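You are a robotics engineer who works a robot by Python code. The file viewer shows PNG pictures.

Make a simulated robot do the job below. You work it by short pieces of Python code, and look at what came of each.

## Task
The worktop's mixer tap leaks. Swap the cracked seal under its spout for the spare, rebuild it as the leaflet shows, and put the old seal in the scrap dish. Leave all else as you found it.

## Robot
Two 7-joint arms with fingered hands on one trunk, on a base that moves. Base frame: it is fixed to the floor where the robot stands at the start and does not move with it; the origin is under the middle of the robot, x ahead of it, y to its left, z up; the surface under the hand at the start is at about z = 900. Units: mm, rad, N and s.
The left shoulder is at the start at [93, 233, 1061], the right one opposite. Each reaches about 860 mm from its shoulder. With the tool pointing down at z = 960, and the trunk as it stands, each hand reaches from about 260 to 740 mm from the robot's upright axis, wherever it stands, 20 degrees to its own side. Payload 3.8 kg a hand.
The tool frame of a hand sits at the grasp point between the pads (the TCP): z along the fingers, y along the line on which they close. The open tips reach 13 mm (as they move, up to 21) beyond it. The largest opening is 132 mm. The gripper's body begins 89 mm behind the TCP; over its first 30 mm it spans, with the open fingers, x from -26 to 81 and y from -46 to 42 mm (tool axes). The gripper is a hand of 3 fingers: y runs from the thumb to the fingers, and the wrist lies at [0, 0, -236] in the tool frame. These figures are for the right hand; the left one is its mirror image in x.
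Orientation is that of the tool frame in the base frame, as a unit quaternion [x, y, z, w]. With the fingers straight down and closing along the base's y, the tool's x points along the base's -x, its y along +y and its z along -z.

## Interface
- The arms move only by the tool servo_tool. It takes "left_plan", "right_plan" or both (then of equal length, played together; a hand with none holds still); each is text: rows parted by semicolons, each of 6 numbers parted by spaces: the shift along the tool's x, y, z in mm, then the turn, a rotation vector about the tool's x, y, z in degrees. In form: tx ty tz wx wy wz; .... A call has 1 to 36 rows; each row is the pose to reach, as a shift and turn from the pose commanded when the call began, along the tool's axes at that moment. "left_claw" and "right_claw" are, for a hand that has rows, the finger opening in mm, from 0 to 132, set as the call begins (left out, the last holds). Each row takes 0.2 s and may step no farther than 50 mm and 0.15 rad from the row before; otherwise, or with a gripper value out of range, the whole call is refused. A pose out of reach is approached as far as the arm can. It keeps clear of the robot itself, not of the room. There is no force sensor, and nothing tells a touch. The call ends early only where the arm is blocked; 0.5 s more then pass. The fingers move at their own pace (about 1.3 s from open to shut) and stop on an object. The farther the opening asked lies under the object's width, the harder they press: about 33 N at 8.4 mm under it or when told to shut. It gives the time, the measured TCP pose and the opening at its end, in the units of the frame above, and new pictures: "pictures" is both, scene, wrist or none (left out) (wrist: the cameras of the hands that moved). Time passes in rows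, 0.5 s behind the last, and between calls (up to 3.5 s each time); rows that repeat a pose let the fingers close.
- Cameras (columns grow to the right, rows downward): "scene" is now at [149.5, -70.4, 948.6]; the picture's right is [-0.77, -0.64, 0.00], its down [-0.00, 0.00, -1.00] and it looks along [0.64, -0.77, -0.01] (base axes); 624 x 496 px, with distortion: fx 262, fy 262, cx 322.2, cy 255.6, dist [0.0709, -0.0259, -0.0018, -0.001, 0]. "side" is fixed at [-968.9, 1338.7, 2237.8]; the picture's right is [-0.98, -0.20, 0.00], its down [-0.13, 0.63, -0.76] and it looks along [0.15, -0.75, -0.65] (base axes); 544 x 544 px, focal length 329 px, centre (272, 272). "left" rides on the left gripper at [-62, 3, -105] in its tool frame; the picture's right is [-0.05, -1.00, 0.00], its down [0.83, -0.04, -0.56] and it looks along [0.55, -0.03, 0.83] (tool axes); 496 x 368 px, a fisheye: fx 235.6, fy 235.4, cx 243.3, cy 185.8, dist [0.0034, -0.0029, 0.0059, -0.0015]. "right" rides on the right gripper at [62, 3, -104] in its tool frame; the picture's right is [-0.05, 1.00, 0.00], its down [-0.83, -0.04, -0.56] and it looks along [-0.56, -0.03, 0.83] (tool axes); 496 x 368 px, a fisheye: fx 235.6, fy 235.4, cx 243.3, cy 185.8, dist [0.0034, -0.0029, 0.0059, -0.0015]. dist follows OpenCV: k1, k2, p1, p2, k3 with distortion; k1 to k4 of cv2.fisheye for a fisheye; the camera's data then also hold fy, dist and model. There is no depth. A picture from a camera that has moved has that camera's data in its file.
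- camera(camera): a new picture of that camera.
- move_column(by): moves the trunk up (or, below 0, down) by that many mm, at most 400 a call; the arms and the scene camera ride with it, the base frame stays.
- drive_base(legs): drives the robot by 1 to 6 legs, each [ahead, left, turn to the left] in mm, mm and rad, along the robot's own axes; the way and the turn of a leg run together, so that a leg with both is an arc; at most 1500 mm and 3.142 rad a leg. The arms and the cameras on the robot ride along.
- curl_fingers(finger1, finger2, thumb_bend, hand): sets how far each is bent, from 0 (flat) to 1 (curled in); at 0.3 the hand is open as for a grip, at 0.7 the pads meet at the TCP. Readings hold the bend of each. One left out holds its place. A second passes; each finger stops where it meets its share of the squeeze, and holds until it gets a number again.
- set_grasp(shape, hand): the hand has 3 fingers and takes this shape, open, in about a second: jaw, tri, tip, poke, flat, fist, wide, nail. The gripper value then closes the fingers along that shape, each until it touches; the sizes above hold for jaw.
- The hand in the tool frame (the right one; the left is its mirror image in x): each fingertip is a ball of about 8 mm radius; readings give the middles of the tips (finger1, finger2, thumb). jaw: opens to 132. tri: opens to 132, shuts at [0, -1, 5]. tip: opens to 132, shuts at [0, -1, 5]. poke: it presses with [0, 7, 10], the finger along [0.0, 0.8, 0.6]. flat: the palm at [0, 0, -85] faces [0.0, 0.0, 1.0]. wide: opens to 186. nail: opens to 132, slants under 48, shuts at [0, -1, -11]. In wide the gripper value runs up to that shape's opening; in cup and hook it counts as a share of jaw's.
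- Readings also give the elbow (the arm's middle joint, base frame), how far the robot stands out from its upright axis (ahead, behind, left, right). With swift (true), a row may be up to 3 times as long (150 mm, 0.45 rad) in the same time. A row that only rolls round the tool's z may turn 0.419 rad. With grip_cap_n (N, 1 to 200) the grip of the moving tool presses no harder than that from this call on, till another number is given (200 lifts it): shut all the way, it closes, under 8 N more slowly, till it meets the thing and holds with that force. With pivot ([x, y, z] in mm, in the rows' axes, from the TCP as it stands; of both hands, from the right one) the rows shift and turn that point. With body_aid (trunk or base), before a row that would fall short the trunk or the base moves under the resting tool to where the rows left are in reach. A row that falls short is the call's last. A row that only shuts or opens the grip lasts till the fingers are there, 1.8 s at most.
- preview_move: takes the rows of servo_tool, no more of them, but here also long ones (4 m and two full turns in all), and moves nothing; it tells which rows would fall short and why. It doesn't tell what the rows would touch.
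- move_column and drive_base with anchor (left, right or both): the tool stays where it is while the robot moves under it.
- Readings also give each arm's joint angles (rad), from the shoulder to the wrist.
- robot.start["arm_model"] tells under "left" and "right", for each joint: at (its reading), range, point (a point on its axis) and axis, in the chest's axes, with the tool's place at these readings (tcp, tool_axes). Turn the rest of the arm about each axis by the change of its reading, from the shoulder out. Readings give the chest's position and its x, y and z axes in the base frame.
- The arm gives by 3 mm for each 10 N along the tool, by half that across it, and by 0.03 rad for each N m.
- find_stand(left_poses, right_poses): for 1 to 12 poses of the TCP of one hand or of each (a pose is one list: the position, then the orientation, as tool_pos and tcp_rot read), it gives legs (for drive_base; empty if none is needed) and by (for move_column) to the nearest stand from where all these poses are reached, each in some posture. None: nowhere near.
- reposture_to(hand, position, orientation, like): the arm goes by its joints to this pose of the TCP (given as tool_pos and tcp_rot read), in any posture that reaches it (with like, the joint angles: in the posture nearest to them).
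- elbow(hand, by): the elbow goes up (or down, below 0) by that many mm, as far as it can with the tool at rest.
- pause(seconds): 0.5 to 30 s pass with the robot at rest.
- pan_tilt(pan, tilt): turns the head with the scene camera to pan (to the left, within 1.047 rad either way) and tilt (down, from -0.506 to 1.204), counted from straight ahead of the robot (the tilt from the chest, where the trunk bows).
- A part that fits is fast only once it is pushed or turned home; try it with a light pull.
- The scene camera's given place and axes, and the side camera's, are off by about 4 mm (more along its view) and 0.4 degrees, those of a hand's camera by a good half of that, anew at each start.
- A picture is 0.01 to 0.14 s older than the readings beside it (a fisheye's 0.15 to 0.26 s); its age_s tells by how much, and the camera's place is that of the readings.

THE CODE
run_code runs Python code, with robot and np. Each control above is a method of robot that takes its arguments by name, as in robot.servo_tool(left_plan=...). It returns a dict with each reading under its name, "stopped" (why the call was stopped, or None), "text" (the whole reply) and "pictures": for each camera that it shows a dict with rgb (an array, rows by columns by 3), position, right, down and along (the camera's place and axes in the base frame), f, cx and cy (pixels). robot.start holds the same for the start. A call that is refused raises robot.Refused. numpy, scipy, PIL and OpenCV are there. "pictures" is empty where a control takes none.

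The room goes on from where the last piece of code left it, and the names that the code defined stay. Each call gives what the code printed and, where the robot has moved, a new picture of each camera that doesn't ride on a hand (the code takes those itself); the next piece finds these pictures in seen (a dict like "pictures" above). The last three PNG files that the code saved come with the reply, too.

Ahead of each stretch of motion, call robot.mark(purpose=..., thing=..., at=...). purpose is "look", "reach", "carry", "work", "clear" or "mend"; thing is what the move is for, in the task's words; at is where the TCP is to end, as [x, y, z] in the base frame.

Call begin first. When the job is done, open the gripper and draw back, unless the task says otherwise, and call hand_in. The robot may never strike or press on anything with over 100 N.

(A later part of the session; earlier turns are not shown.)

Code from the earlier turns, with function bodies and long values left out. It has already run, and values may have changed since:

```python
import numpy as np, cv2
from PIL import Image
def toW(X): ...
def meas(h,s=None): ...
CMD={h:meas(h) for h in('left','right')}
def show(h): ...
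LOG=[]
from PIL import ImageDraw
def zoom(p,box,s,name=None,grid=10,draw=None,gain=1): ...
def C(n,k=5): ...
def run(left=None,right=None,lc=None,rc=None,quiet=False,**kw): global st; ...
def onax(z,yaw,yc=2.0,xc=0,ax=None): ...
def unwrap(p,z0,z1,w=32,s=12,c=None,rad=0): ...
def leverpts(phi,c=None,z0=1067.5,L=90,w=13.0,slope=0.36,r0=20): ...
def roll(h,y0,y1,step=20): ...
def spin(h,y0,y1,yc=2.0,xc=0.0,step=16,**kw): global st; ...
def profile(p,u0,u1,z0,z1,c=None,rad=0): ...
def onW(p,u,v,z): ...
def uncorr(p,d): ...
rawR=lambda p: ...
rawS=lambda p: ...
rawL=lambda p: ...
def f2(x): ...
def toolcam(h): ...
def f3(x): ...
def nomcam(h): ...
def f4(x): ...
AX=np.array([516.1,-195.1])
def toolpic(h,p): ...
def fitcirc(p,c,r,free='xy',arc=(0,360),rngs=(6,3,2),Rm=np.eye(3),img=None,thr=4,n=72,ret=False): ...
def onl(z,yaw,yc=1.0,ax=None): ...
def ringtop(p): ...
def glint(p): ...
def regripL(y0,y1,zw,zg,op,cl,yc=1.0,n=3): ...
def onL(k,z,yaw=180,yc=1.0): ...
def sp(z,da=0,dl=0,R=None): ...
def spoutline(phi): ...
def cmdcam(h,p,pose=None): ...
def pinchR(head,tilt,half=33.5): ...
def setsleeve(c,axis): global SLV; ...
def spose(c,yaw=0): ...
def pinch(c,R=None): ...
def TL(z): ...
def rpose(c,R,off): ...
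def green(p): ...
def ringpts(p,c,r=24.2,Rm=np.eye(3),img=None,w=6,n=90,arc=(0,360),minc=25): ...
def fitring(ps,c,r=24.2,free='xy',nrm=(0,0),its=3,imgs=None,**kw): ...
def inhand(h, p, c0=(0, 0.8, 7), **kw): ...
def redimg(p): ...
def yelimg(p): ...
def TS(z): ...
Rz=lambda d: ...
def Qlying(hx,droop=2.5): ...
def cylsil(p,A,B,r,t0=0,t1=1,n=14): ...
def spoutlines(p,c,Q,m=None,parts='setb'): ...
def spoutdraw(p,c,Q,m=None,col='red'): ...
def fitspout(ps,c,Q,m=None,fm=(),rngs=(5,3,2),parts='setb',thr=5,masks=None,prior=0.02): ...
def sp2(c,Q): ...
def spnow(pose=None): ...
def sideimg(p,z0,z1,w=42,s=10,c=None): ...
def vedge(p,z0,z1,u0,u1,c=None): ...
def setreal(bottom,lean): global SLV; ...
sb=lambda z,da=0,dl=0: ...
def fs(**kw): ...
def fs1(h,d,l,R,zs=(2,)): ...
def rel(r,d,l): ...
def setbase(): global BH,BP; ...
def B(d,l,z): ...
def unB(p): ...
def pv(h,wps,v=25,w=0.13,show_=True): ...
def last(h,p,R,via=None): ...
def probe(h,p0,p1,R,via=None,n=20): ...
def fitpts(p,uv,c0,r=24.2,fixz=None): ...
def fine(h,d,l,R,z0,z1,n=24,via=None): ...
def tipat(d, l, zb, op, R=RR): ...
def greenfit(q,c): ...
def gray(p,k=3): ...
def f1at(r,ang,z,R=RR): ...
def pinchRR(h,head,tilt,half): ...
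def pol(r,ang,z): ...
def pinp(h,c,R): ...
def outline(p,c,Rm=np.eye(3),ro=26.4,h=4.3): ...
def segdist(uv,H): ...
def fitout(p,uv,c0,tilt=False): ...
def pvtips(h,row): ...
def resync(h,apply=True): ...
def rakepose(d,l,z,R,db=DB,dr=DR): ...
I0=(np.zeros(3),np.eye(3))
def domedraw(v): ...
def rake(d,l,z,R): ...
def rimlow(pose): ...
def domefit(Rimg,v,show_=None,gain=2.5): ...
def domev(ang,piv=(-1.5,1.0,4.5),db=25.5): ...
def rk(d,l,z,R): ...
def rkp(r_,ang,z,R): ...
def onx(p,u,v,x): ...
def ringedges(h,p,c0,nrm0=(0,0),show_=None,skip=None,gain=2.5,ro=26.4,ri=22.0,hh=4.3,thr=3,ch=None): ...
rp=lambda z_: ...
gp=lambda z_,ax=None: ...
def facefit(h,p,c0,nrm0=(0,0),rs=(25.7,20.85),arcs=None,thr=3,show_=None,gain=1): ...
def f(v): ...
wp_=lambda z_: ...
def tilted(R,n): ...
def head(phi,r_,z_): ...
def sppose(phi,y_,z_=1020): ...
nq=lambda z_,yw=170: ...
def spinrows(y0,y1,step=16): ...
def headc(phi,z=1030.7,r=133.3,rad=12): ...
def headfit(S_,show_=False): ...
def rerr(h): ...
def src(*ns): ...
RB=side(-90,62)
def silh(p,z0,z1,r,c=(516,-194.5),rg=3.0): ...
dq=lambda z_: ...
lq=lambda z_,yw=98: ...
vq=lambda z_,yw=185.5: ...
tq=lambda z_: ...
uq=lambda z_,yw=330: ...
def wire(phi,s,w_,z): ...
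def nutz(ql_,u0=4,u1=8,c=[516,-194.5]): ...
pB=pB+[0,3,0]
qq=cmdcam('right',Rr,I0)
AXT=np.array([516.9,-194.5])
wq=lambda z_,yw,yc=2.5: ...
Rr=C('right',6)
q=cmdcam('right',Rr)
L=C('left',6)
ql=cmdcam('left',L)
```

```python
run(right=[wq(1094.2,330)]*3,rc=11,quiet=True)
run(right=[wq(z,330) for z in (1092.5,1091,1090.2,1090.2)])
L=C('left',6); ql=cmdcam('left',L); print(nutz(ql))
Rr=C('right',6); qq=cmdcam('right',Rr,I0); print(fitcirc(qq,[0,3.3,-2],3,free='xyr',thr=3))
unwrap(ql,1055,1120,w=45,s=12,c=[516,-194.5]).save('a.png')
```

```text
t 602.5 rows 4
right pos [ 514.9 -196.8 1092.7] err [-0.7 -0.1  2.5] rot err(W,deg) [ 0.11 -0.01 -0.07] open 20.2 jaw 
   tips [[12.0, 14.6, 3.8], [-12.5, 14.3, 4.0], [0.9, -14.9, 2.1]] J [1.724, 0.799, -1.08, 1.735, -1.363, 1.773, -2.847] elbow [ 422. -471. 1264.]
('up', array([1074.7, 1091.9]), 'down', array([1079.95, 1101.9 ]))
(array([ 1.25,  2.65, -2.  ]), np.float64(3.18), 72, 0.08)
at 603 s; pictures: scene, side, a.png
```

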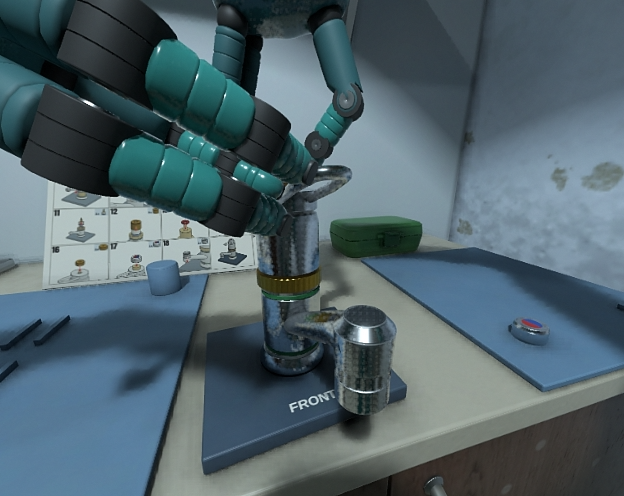

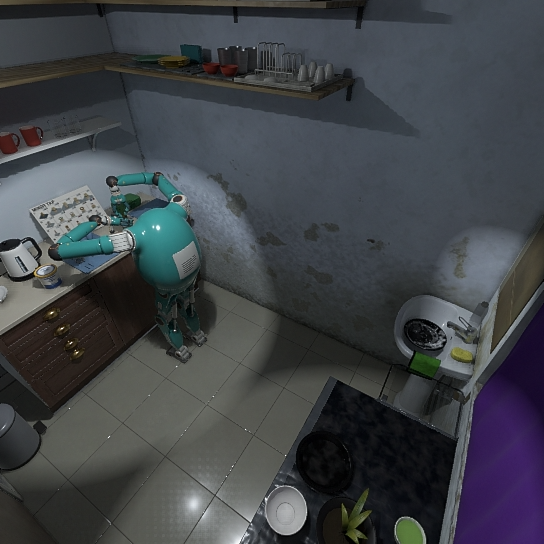

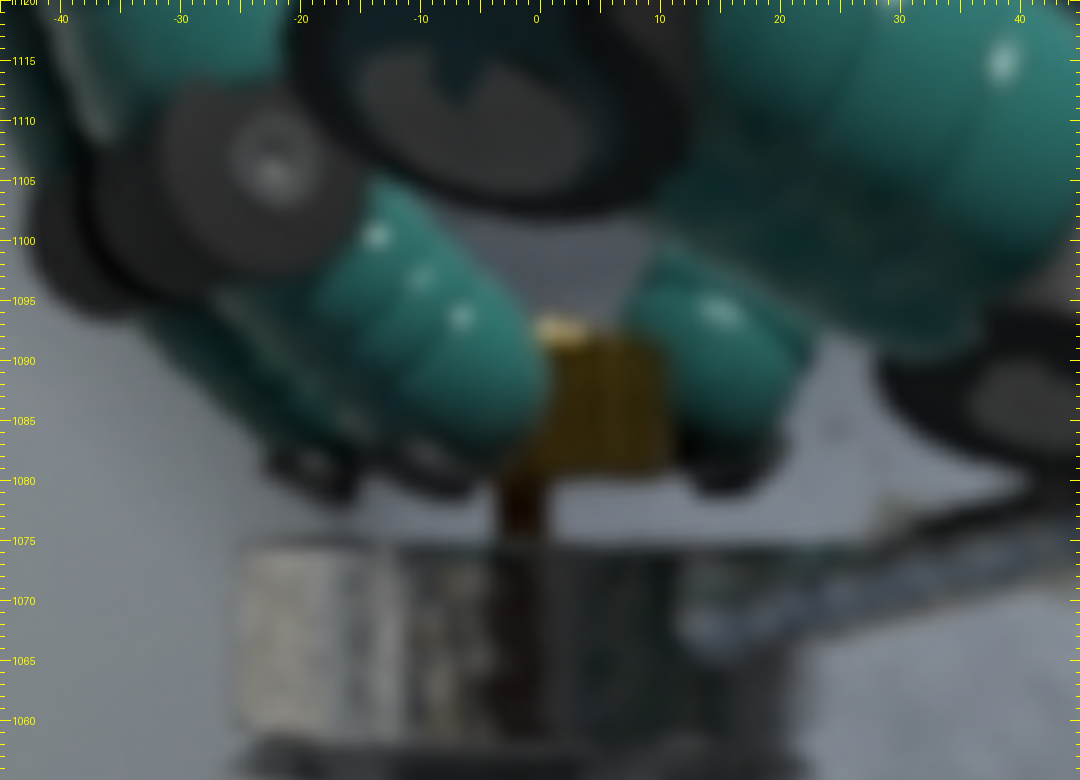

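```python
spin('right',330,10,2.6,0)
L=C('left',6); ql=cmdcam('left',L); print(nutz(ql,-9,-6)); show('left')
Rr=C('right',6); qq=cmdcam('right',Rr,I0); print(fitcirc(qq,[0,2.6,0.6],3,free='xyr',thr=3))
unwrap(ql,1055,1120,w=45,s=12,c=[516,-194.5]).save('a.png')
zoom(Rr,(150,0,350,200),5,'b.png')
```

```text
t 607.1 None []
right pos [ 516.9 -197.3 1090.2] err [-0.5 -0.4  0. ] rot err(W,deg) [-0.03  0.11 -0.1 ] open 20.1 jaw 
   tips [[12.0, 14.6, 3.8], [-12.5, 14.3, 4.0], [0.9, -14.9, 2.1]] J [2.14, 0.874, -1.665, 1.733, -1.058, 1.384, 2.59] elbow [ 384. -466. 1366.]
('up', array([1075.2 , 1091.45, 1103.5 ]), 'down', array([1079.5 , 1096.25]))
left pos [ 424.7 -169.3 1084.1] err [-0.9 -0.3 -0.3] rot err(W,deg) [-0.17 -0.14  0.07] open 29.0 jaw 
   tips [[-12.4, 23.0, 5.2], [11.5, 21.9, 5.5], [-0.3, -23.5, 3.9]] J [1.26, 1.093, -1.0, 2.281, -1.377, 0.59, 1.323] elbow [ 356.  327. 1170.]
(array([-0.26,  2.66,  0.6 ]), np.float64(3.31), 72, 0.1)
at 607 s; pictures: scene, side, a.png, b.png
```

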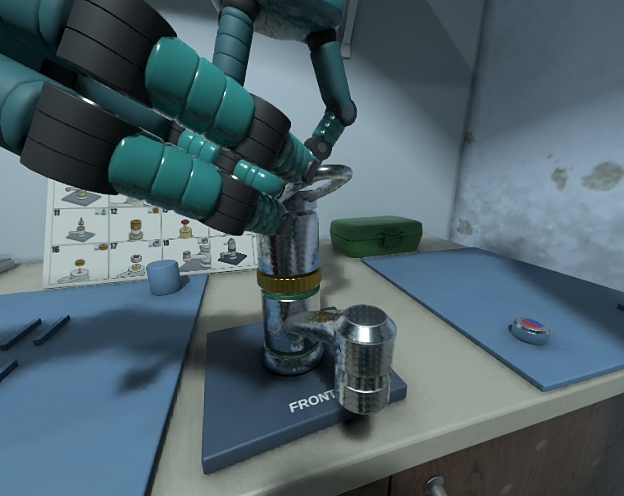

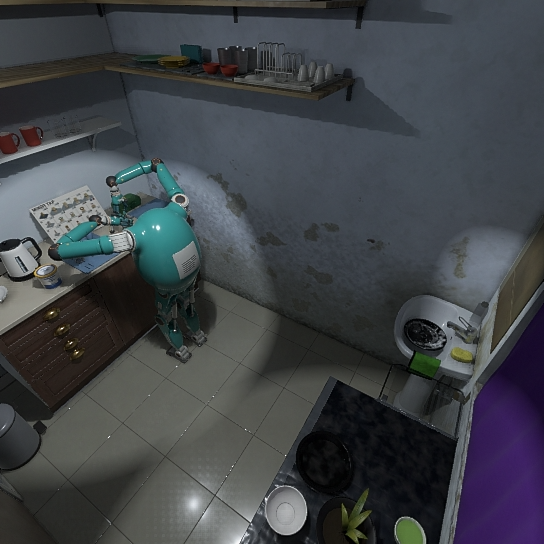

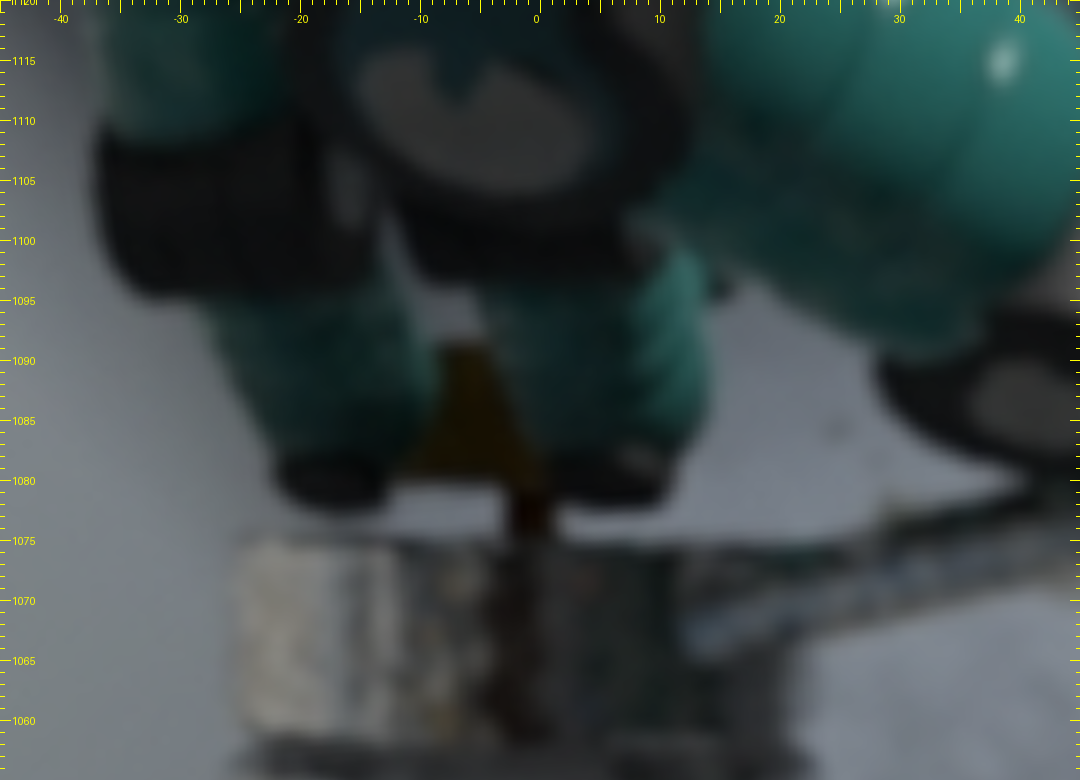

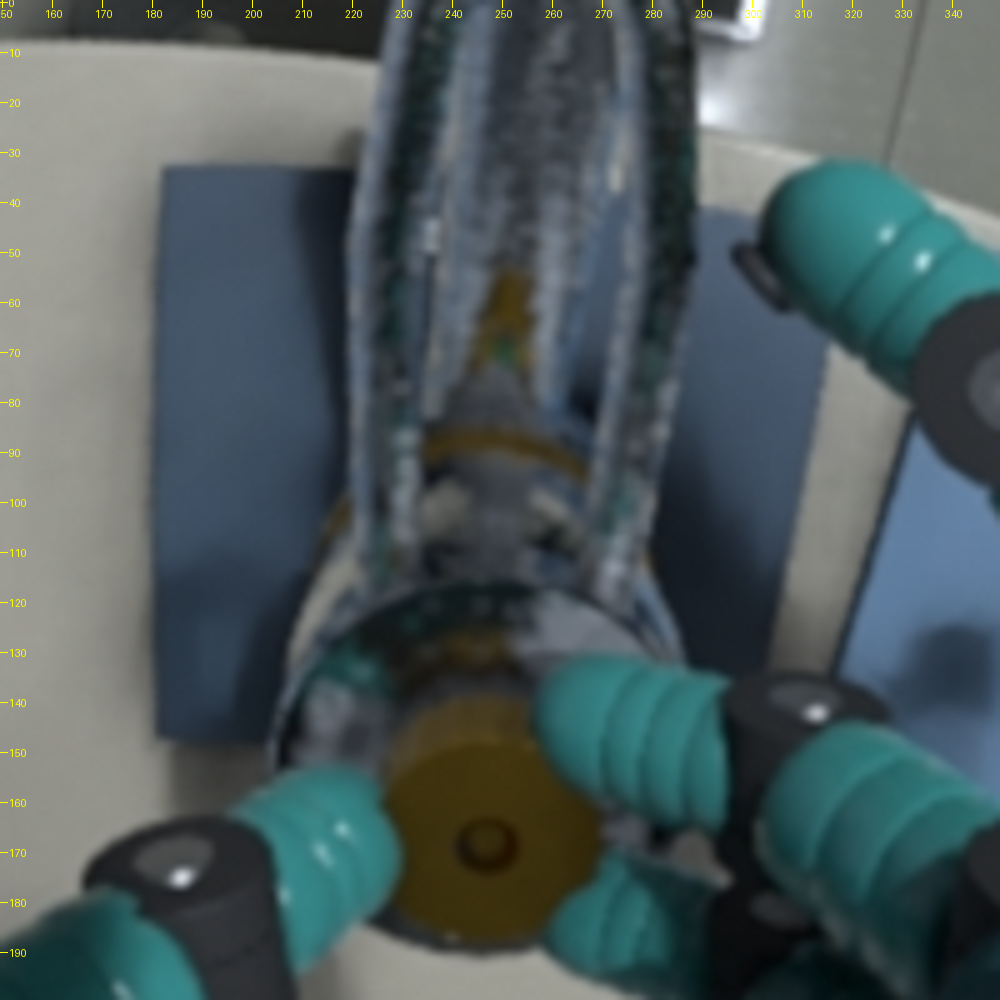

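```python
def tstroke(zg,zp,y1=10,y0=10,step=16):
    z0=CMD['right'][0][2]
    run(right=[wq(z0+1,y0,2),wq(zg+.8,y0,0.5)],rc=38,quiet=True)
    run(right=roll('right',y0,330),quiet=True)
    run(right=[wq(zg,330)],quiet=True)
    run(right=[wq(zg,330),wq(zg,330),wq((zg+zp)/2,330),wq(zp,330)],rc=11)
    spin('right',330,y1,2.6,0,step=step)
    L=C('left',6); ql=cmdcam('left',L); print(nutz(ql,-9,-6)); print('left err',np.round(meas('left')[0]-CMD['left'][0],1))
    Rr=C('right',6); qq=cmdcam('right',Rr,I0); print(fitcirc(qq,[0,2.6,0.6],3,free='xyr',thr=3))
    a=unwrap(ql,1055,1120,w=35,s=12,c=[516,-194.5]); b=zoom(Rr,(150,0,350,195),4)
    im=Image.new('RGB',(a.width+b.width,a.height)); im.paste(a,(0,0)); im.paste(b,(a.width,0)); im.save('a.png')
tstroke(1092.8,1090.3)
```

```text
t 614.5 rows 4
right pos [ 516.4 -196.8 1091.3] err [ 0.7 -0.1  1. ] rot err(W,deg) [ 0.23 -0.02  0.13] open 18.9 jaw 
   tips [[12.8, 16.4, 4.1], [-12.6, 14.6, 4.4], [0.2, -14.5, 2.2]] J [1.738, 0.805, -1.093, 1.738, -1.356, 1.765, -2.848] elbow [ 422. -473. 1264.]
t 619.2 None []
right pos [ 516.4 -197.2 1090.3] err [-1.  -0.2  0. ] rot err(W,deg) [ 0.    0.   -0.44] open 18.6 jaw 
   tips [[12.8, 15.2, 3.9], [-12.6, 14.6, 4.4], [0.2, -14.5, 2.2]] J [2.133, 0.873, -1.663, 1.731, -1.061, 1.384, 2.594] elbow [ 386. -463. 1368.]
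('up', array([1075. , 1090.6]), 'down', array([1078.6 , 1094.75]))
left err [-0.9 -0.4  1.5]
(array([-0.21,  2.53,  0.6 ]), np.float64(3.33), 72, 0.03)
at 619 s; pictures: scene, side, a.png
```

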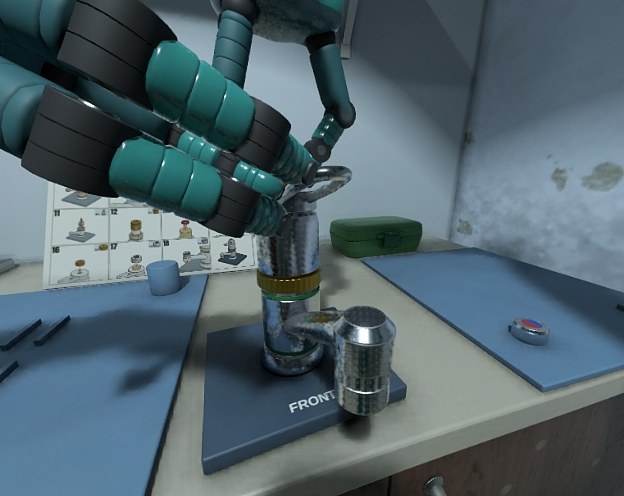

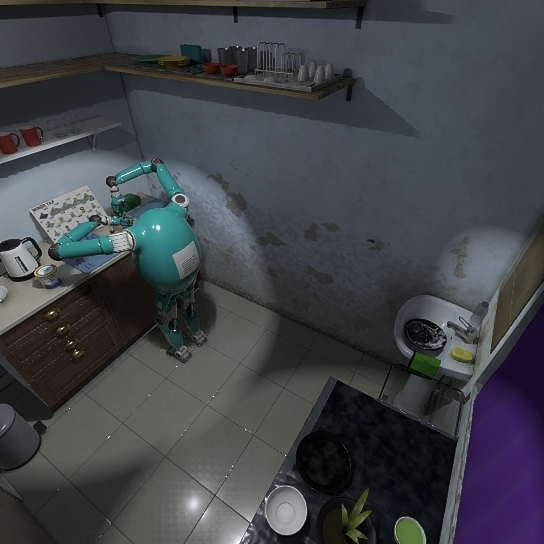

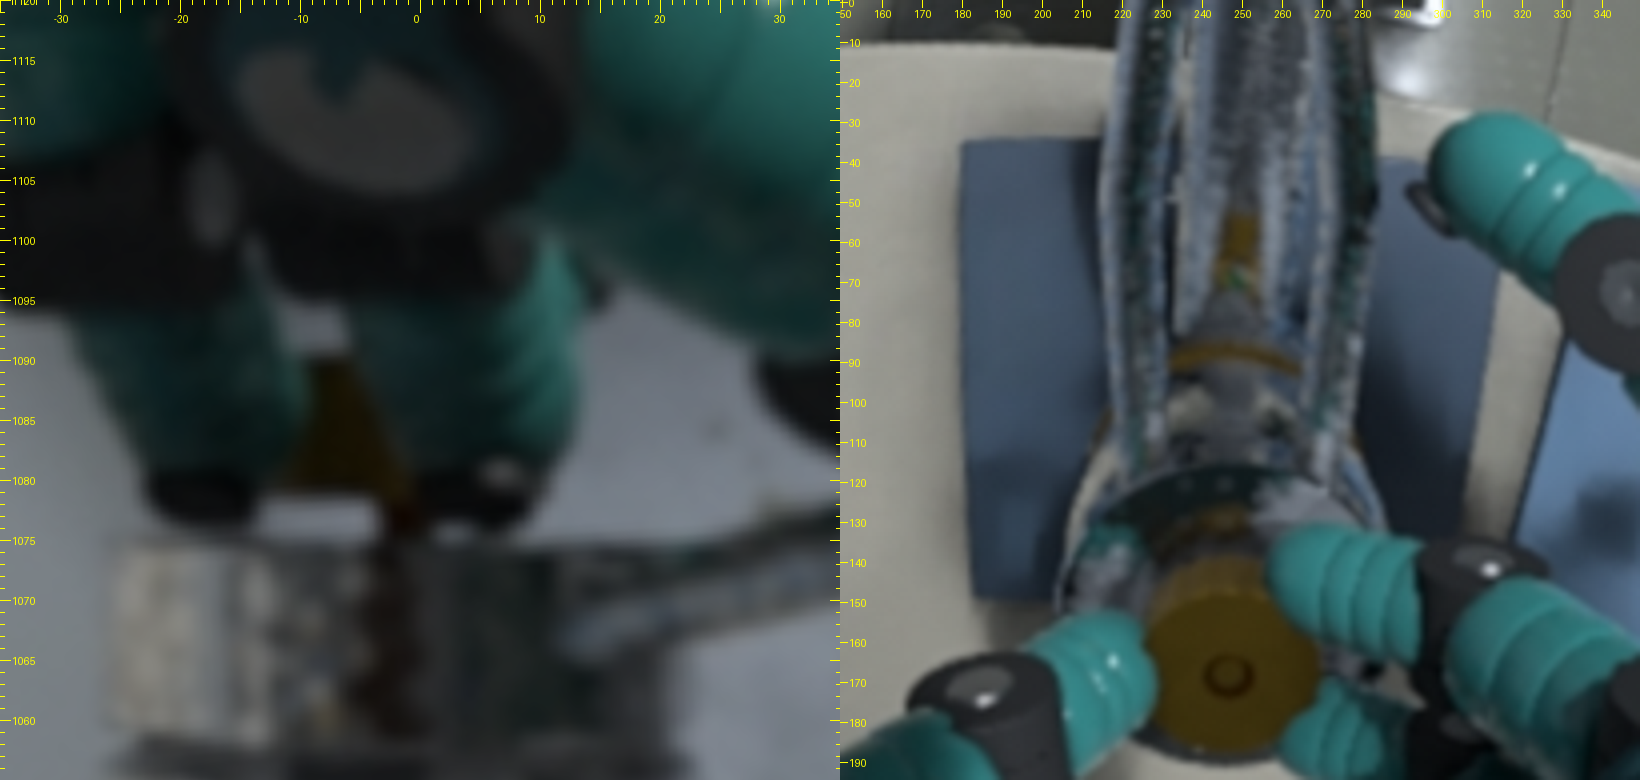

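```python
tstroke(1092.6,1090.4)
tstroke(1092.2,1090.2)
```

```text
t 626.2 rows 4
right pos [ 515.4 -196.8 1092.2] err [-0.3 -0.2  1.8] rot err(W,deg) [ 0.32 -0.26 -0.07] open 18.6 jaw 
   tips [[12.0, 15.0, 3.9], [-12.2, 15.5, 3.8], [-0.3, -14.7, 2.5]] J [1.728, 0.801, -1.08, 1.74, -1.365, 1.772, -2.841] elbow [ 424. -474. 1259.]
t 630.9 None []
right pos [ 517.3 -198.3 1090.2] err [-0.1 -1.3 -0.2] rot err(W,deg) [ 0.2  -0.3  -0.44] open 18.5 jaw 
   tips [[12.0, 15.0, 3.9], [-12.2, 15.5, 3.8], [-0.3, -14.7, 2.5]] J [2.14, 0.881, -1.655, 1.744, -1.068, 1.386, 2.602] elbow [ 386. -464. 1365.]
('up', array([1075.  , 1089.75]), 'down', array([1072.95, 1077.8 , 1094.75]))
left err [-1.1 -0.5  0.9]
(array([0.12, 2.6 , 0.6 ]), np.float64(3.27), 70, 0.11)
t 637.6 rows 4
right pos [ 516.1 -197.  1090.9] err [ 0.5 -0.3  0.7] rot err(W,deg) [ 0.23 -0.02  0.03] open 18.3 jaw 
   tips [[11.7, 15.6, 4.2], [-12.2, 15.3, 3.6], [0.3, -14.8, 2.9]] J [1.719, 0.798, -1.07, 1.737, -1.37, 1.78, -2.847] elbow [ 424. -471. 1257.]
t 642.3 None []
right pos [ 516.4 -197.7 1090.9] err [-1.  -0.7  0.7] rot err(W,deg) [-0.03  0.11  0.13] open 18.1 jaw 
   tips [[11.7, 15.6, 4.2], [-12.2, 15.3, 3.6], [0.3, -14.8, 2.9]] J [2.114, 0.878, -1.625, 1.737, -1.084, 1.407, 2.601] elbow [ 387. -466. 1364.]
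('up', array([1075.15, 1089.8 ]), 'down', array([1077.95, 1094.25]))
left err [-1.  -0.6  0.7]
(array([-0.47,  2.76,  0.6 ]), np.float64(3.28), 71, 0.1)
at 642 s; pictures: scene, side, a.png
```

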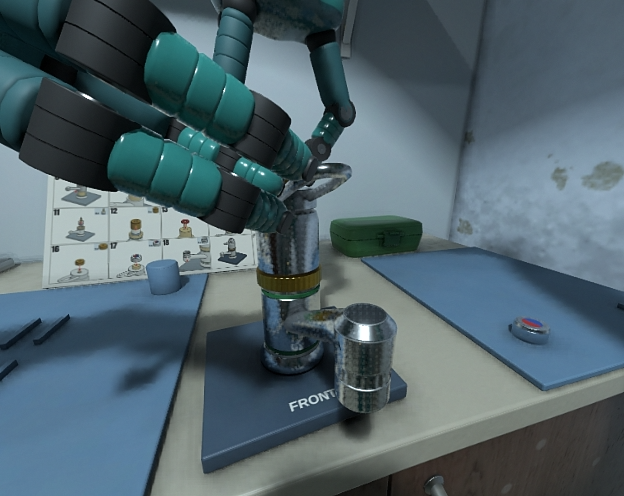

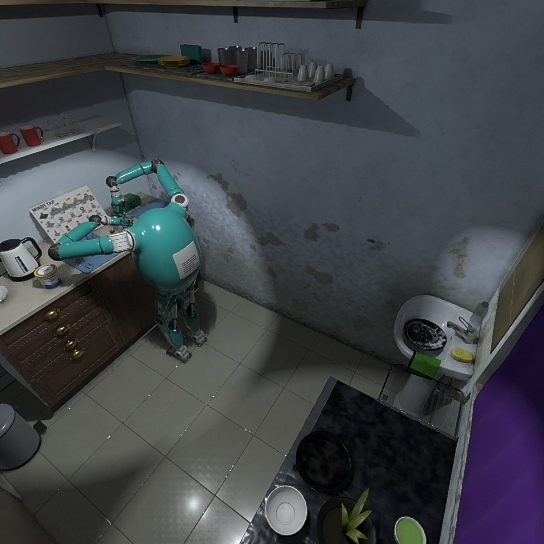

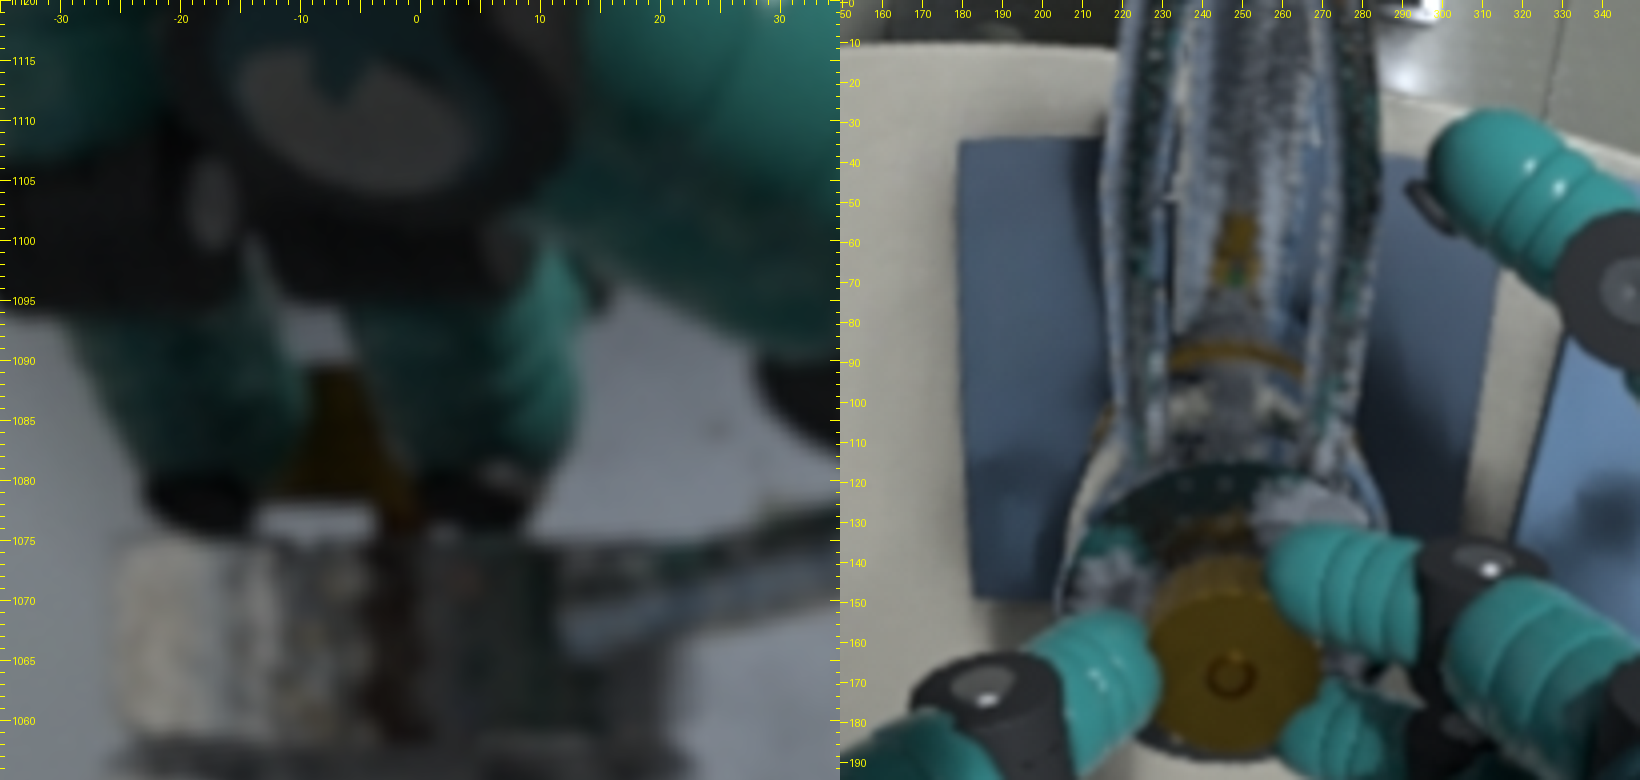

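```python
z0=CMD['right'][0][2]
run(right=[wq(z0+1,10,2),wq(1093.3,10,0.5)],rc=38,quiet=True)
run(right=roll('right',10,330),quiet=True)
run(right=[wq(1092.6,330)])
Rr=C('right',6); q=cmdcam('right',Rr)
L=C('left',6); ql=cmdcam('left',L); print(nutz(ql),nutz(ql,-9,-6))
zoom(q,(200,110,300,200),9,'b.png',gain=1.6)
unwrap(ql,1055,1120,w=45,s=12,c=[516,-194.5]).save('a.png')
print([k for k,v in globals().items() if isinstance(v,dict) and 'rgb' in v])
```

```text
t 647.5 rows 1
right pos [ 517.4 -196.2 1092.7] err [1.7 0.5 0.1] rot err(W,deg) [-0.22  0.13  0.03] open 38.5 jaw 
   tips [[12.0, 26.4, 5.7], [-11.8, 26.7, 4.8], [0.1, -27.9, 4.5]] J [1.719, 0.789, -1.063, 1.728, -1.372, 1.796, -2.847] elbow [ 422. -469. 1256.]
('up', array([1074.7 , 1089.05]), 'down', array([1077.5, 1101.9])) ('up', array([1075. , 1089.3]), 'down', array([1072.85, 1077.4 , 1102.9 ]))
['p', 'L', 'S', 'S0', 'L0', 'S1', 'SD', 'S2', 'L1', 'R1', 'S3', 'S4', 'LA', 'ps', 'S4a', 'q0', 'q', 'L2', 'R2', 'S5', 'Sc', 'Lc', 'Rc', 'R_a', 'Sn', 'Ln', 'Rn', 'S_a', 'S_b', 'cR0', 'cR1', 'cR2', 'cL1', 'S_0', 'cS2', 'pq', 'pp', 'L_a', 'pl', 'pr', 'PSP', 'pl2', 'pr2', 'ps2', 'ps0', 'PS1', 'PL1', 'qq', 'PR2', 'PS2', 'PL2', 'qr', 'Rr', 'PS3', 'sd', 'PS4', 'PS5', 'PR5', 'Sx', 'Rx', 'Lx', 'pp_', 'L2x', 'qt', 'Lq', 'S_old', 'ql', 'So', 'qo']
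at 648 s; pictures: scene, side, b.png, a.png
```

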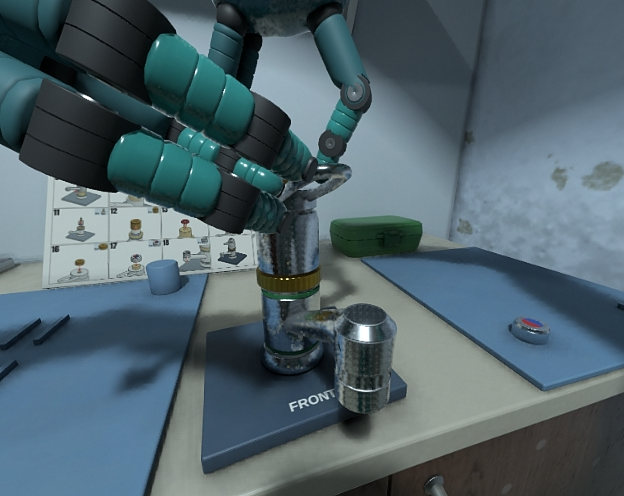

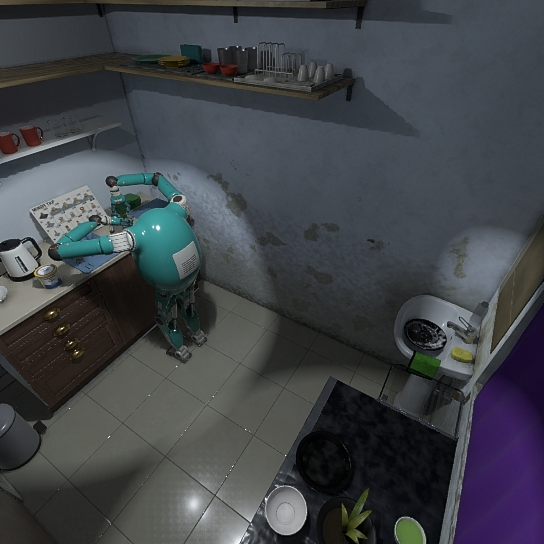

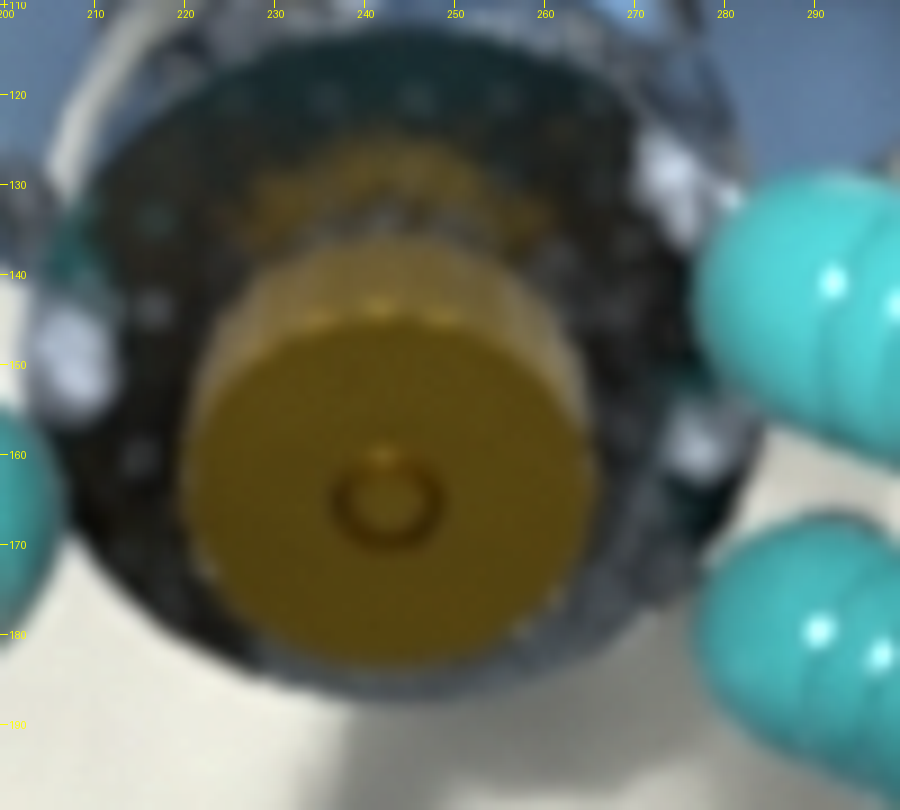

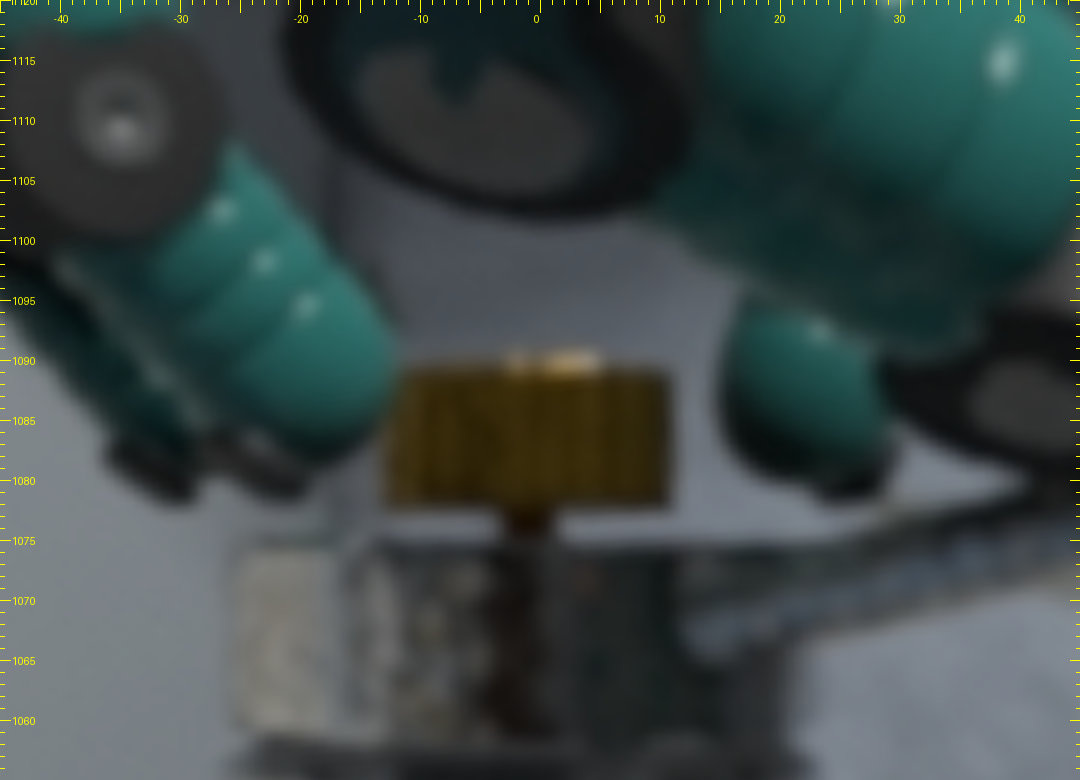

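```python
ims=[]
for k in ['S5','Sc','Sn','S_a','S_b','S_0','cS2']:
    p_=globals()[k]
    try:
        o=toW(p_['position']); print(k,np.round(o),p_['rgb'].shape)
        im=unwrap(p_,1062,1102,w=28,s=10,c=AX); ImageDraw.Draw(im).text((250,30),k,fill='red'); ims.append(im)
    except Exception as e: print(k,e)
W_=ims[0].width; H_=ims[0].height
im=Image.new('RGB',(W_*3,H_*3))
for i,x in enumerate(ims): im.paste(x,((i%3)*W_,(i//3)*H_))
im.save('a.png')
```

```text
S5 [ 291. -155. 1083.] (496, 624, 3)
Sc [ 289. -157. 1082.] (496, 624, 3)
Sn [ 290. -158. 1082.] (496, 624, 3)
S_a [ 290. -157. 1082.] (496, 624, 3)
S_b [ 290. -158. 1082.] (496, 624, 3)
S_0 [ 289. -157. 1081.] (496, 624, 3)
cS2 [ 194.   46. 1109.] (496, 624, 3)
at 648 s; pictures: a.png
```

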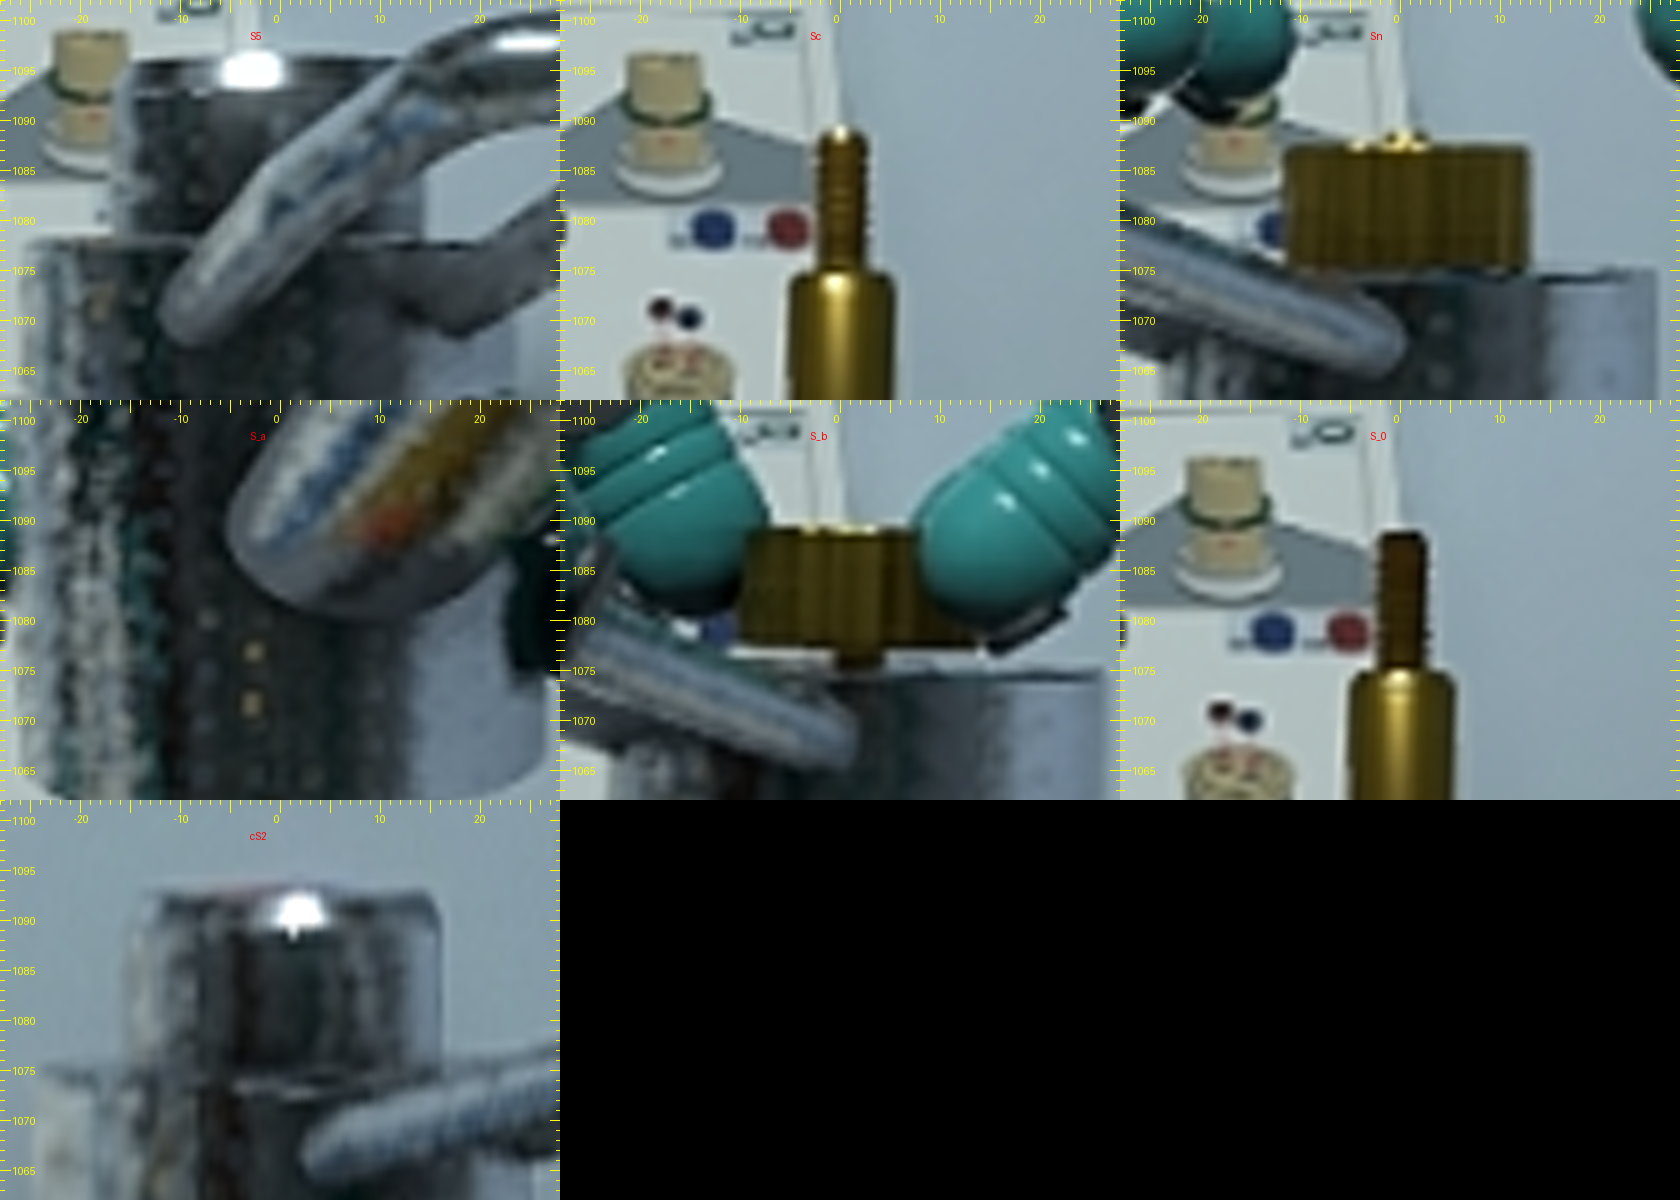

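```python
def tturn(zg,zp,y1=10,step=16):
    run(right=[wq(zg,330),wq(zg,330),wq((zg+zp)/2,330),wq(zp,330)],rc=11)
    L=C('left',6); ql=cmdcam('left',L); print('gripped',nutz(ql)); a0=unwrap(ql,1065,1105,w=30,s=10,c=[516,-194.5])
    spin('right',330,y1,2.6,0,step=step)
    L=C('left',6); ql=cmdcam('left',L); print(nutz(ql,-9,-6)); print('left err',np.round(meas('left')[0]-CMD['left'][0],1))
    Rr=C('right',6); qq=cmdcam('right',Rr,I0); print(fitcirc(qq,[0,2.6,0.6],3,free='xyr',thr=3))
    a=unwrap(ql,1065,1105,w=30,s=10,c=[516,-194.5]); b=zoom(Rr,(150,0,350,200),4)
    im=Image.new('RGB',(a.width+b.width,b.height)); im.paste(a0,(0,0)); im.paste(a,(0,400)); im.paste(b,(a.width,0)); im.save('a.png')
def tback(zg,y0=10):
    z0=CMD['right'][0][2]
    run(right=[wq(z0+1,y0,2),wq(1093,y0,0.5)],rc=38,quiet=True)
    run(right=roll('right',y0,330),quiet=True)
    run(right=[wq(zg,330)],quiet=True)
    L=C('left',6); ql=cmdcam('left',L); print('free',nutz(ql),nutz(ql,-9,-6))
    unwrap(ql,1060,1110,w=45,s=12,c=[516,-194.5]).save('b.png')
tturn(1092,1090.7)
tback(1091.6)
```

```text
t 649.1 rows 4
right pos [ 515.2 -198.6 1091.4] err [-0.5 -2.   0.7] rot err(W,deg) [-0.1   0.12 -0.07] open 18.7 jaw 
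   tips [[12.0, 17.1, 4.2], [-11.4, 16.2, 4.1], [-0.7, -13.8, 3.0]] J [1.714, 0.792, -1.063, 1.733, -1.374, 1.792, -2.845] elbow [ 421. -473. 1260.]
gripped ('up', array([1074.7, 1089.6]), 'down', array([1077.85, 1101.9 ]))
t 653.7 None []
right pos [ 516.7 -197.3 1090.9] err [-0.7 -0.3  0.2] rot err(W,deg) [ 0.06 -0.22 -0.1 ] open 18.2 jaw 
   tips [[12.7, 15.9, 3.7], [-11.7, 14.9, 4.5], [0.0, -15.1, 3.5]] J [2.115, 0.88, -1.621, 1.74, -1.086, 1.408, 2.611] elbow [ 391. -465. 1361.]
('up', array([1070.4 , 1075.9 , 1090.05, 1103.5 ]), 'down', array([1078.5 , 1096.25]))
left err [-1.  -0.6  0.8]
(array([0.79, 3.04, 0.6 ]), np.float64(3.27), 72, 0.1)
free ('up', array([1074.75, 1088.9 ]), 'down', array([1077.4, 1101.9])) ('up', array([1075.1, 1089.2]), 'down', array([1077.35, 1102.95]))
at 659 s; pictures: scene, side, a.png, b.png
```

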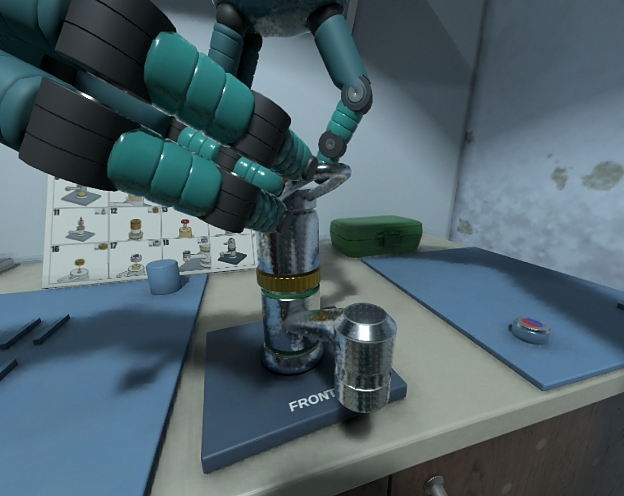

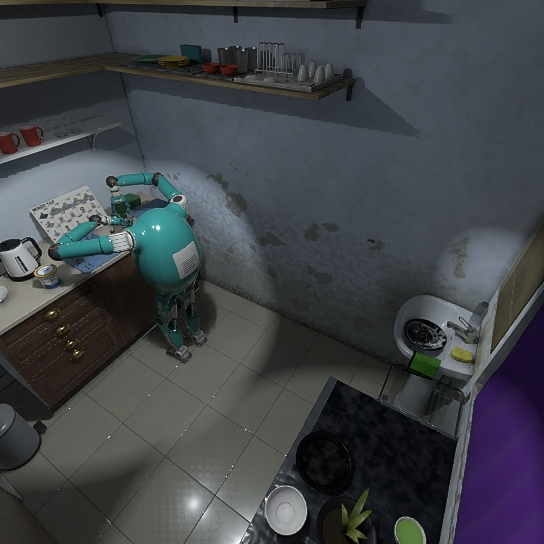

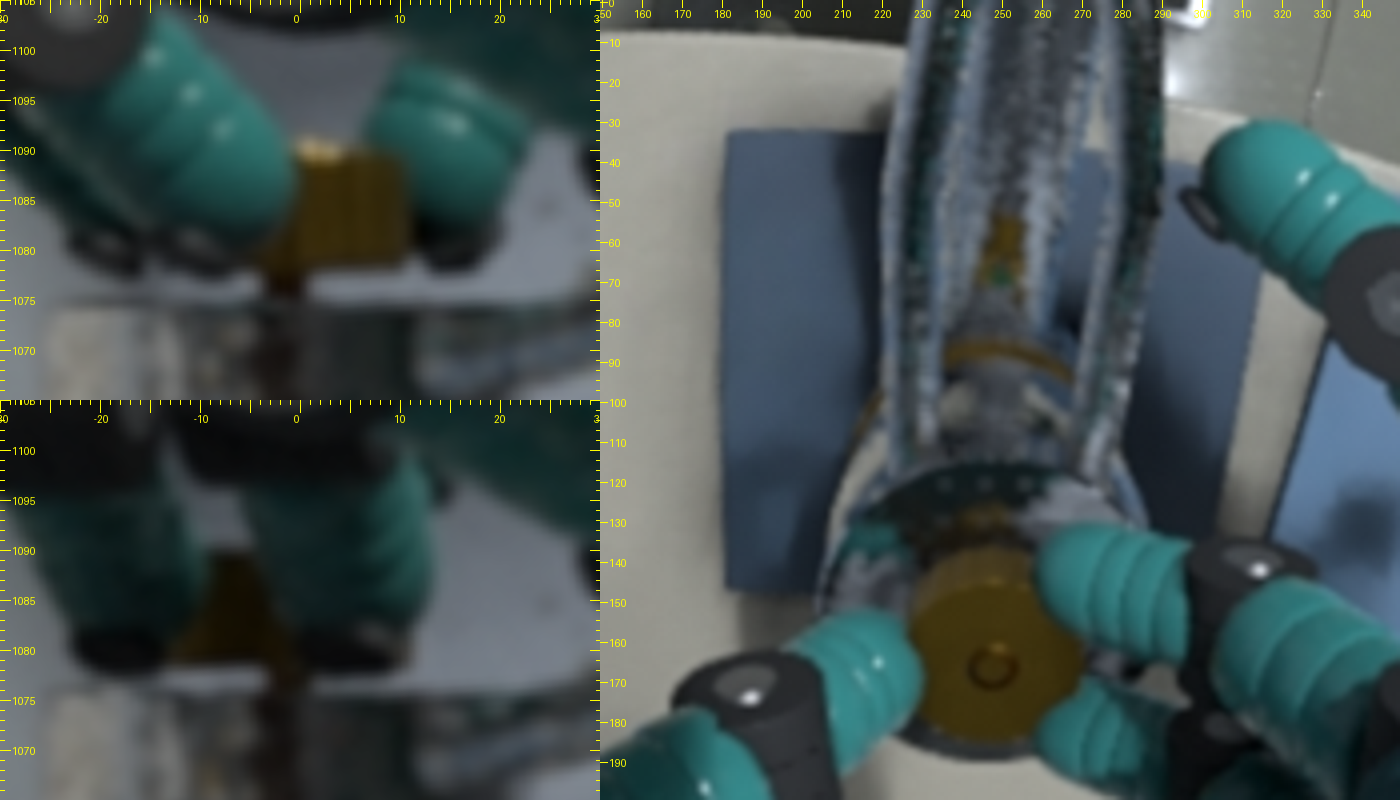

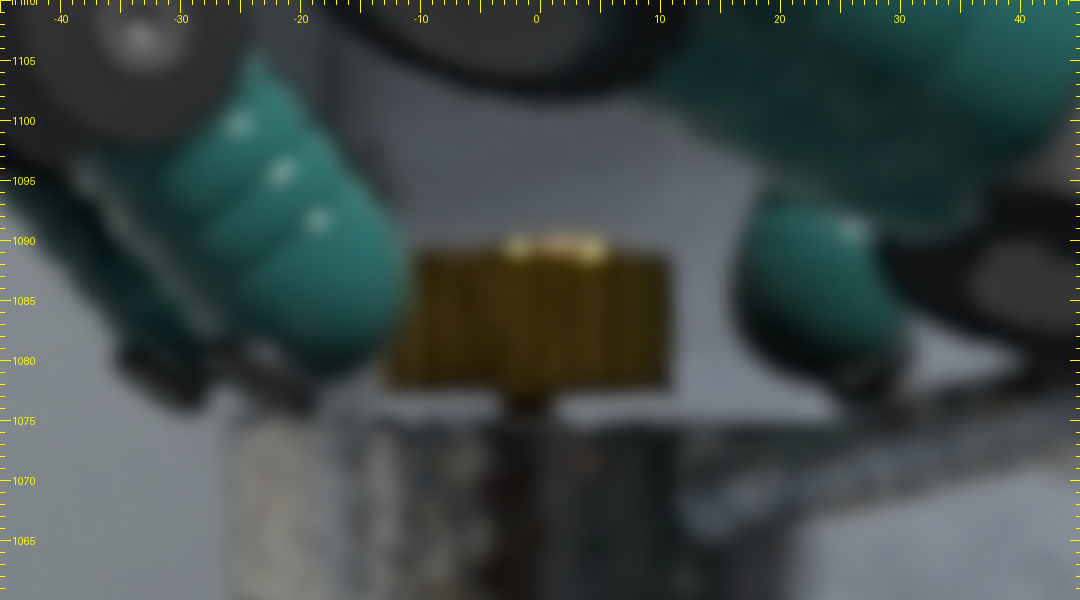

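```python
import re
def parse(t):
    d={}
    for ln in t.split('\n'):
        if ':' in ln:
            k,v=ln.split(':',1); d[k.strip()]=v.strip()
    return d
print(LOG[20][:1500])
```

```text
t: 66.2
left_tool_pos: [390.7, -295.0, 1079.4]
left_tcp_rot: [0.613, -0.598, 0.369, 0.362]
left_opening: 26.8
left_shape: jaw
left_bend: [0.62, 0.63, 0.62]
left_fingertips: [[-12.1, 20.9, 5.5], [12.1, 19.2, 4.7], [-0.4, -24.0, 5.7]]
left_joint angles: [1.337, 1.215, -1.103, 2.412, -2.087, 0.546, 2.169]
left_elbow: [436.8, 209.3, 1196.3]
right_tool_pos: [419.6, -362.4, 1090.1]
right_tcp_rot: [-0.641, 0.768, 0.001, 0.001]
right_opening: 22.2
right_shape: jaw
right_bend: [0.66, 0.67, 0.64]
right_fingertips: [[11.9, 16.0, 4.5], [-11.9, 14.9, 2.7], [-0.5, -14.1, 1.3]]
right_joint angles: [2.068, 0.866, -1.536, 1.709, -1.127, 1.471, 1.045]
right_elbow: [207.7, -573.2, 1344.1]
right joints allow a turn about the tool's z of: [2.618, -4.189]
trunk travel left (down, up): [-477.0, 4.0]
robot x, y, heading: [41.8, -154.6, -0.357]
stands out: [490.0, 280.0, 542.0, 401.0]
chest position: [27.3, -149.4, 1180.6]
chest axes: [[0.9275, -0.3471, -0.139], [0.3504, 0.9366, -0.0005], [0.1304, -0.0483, 0.9903]]
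head pan, tilt: [-0.269, 0.3]
at 659 s; pictures: none, as the robot has not moved
```

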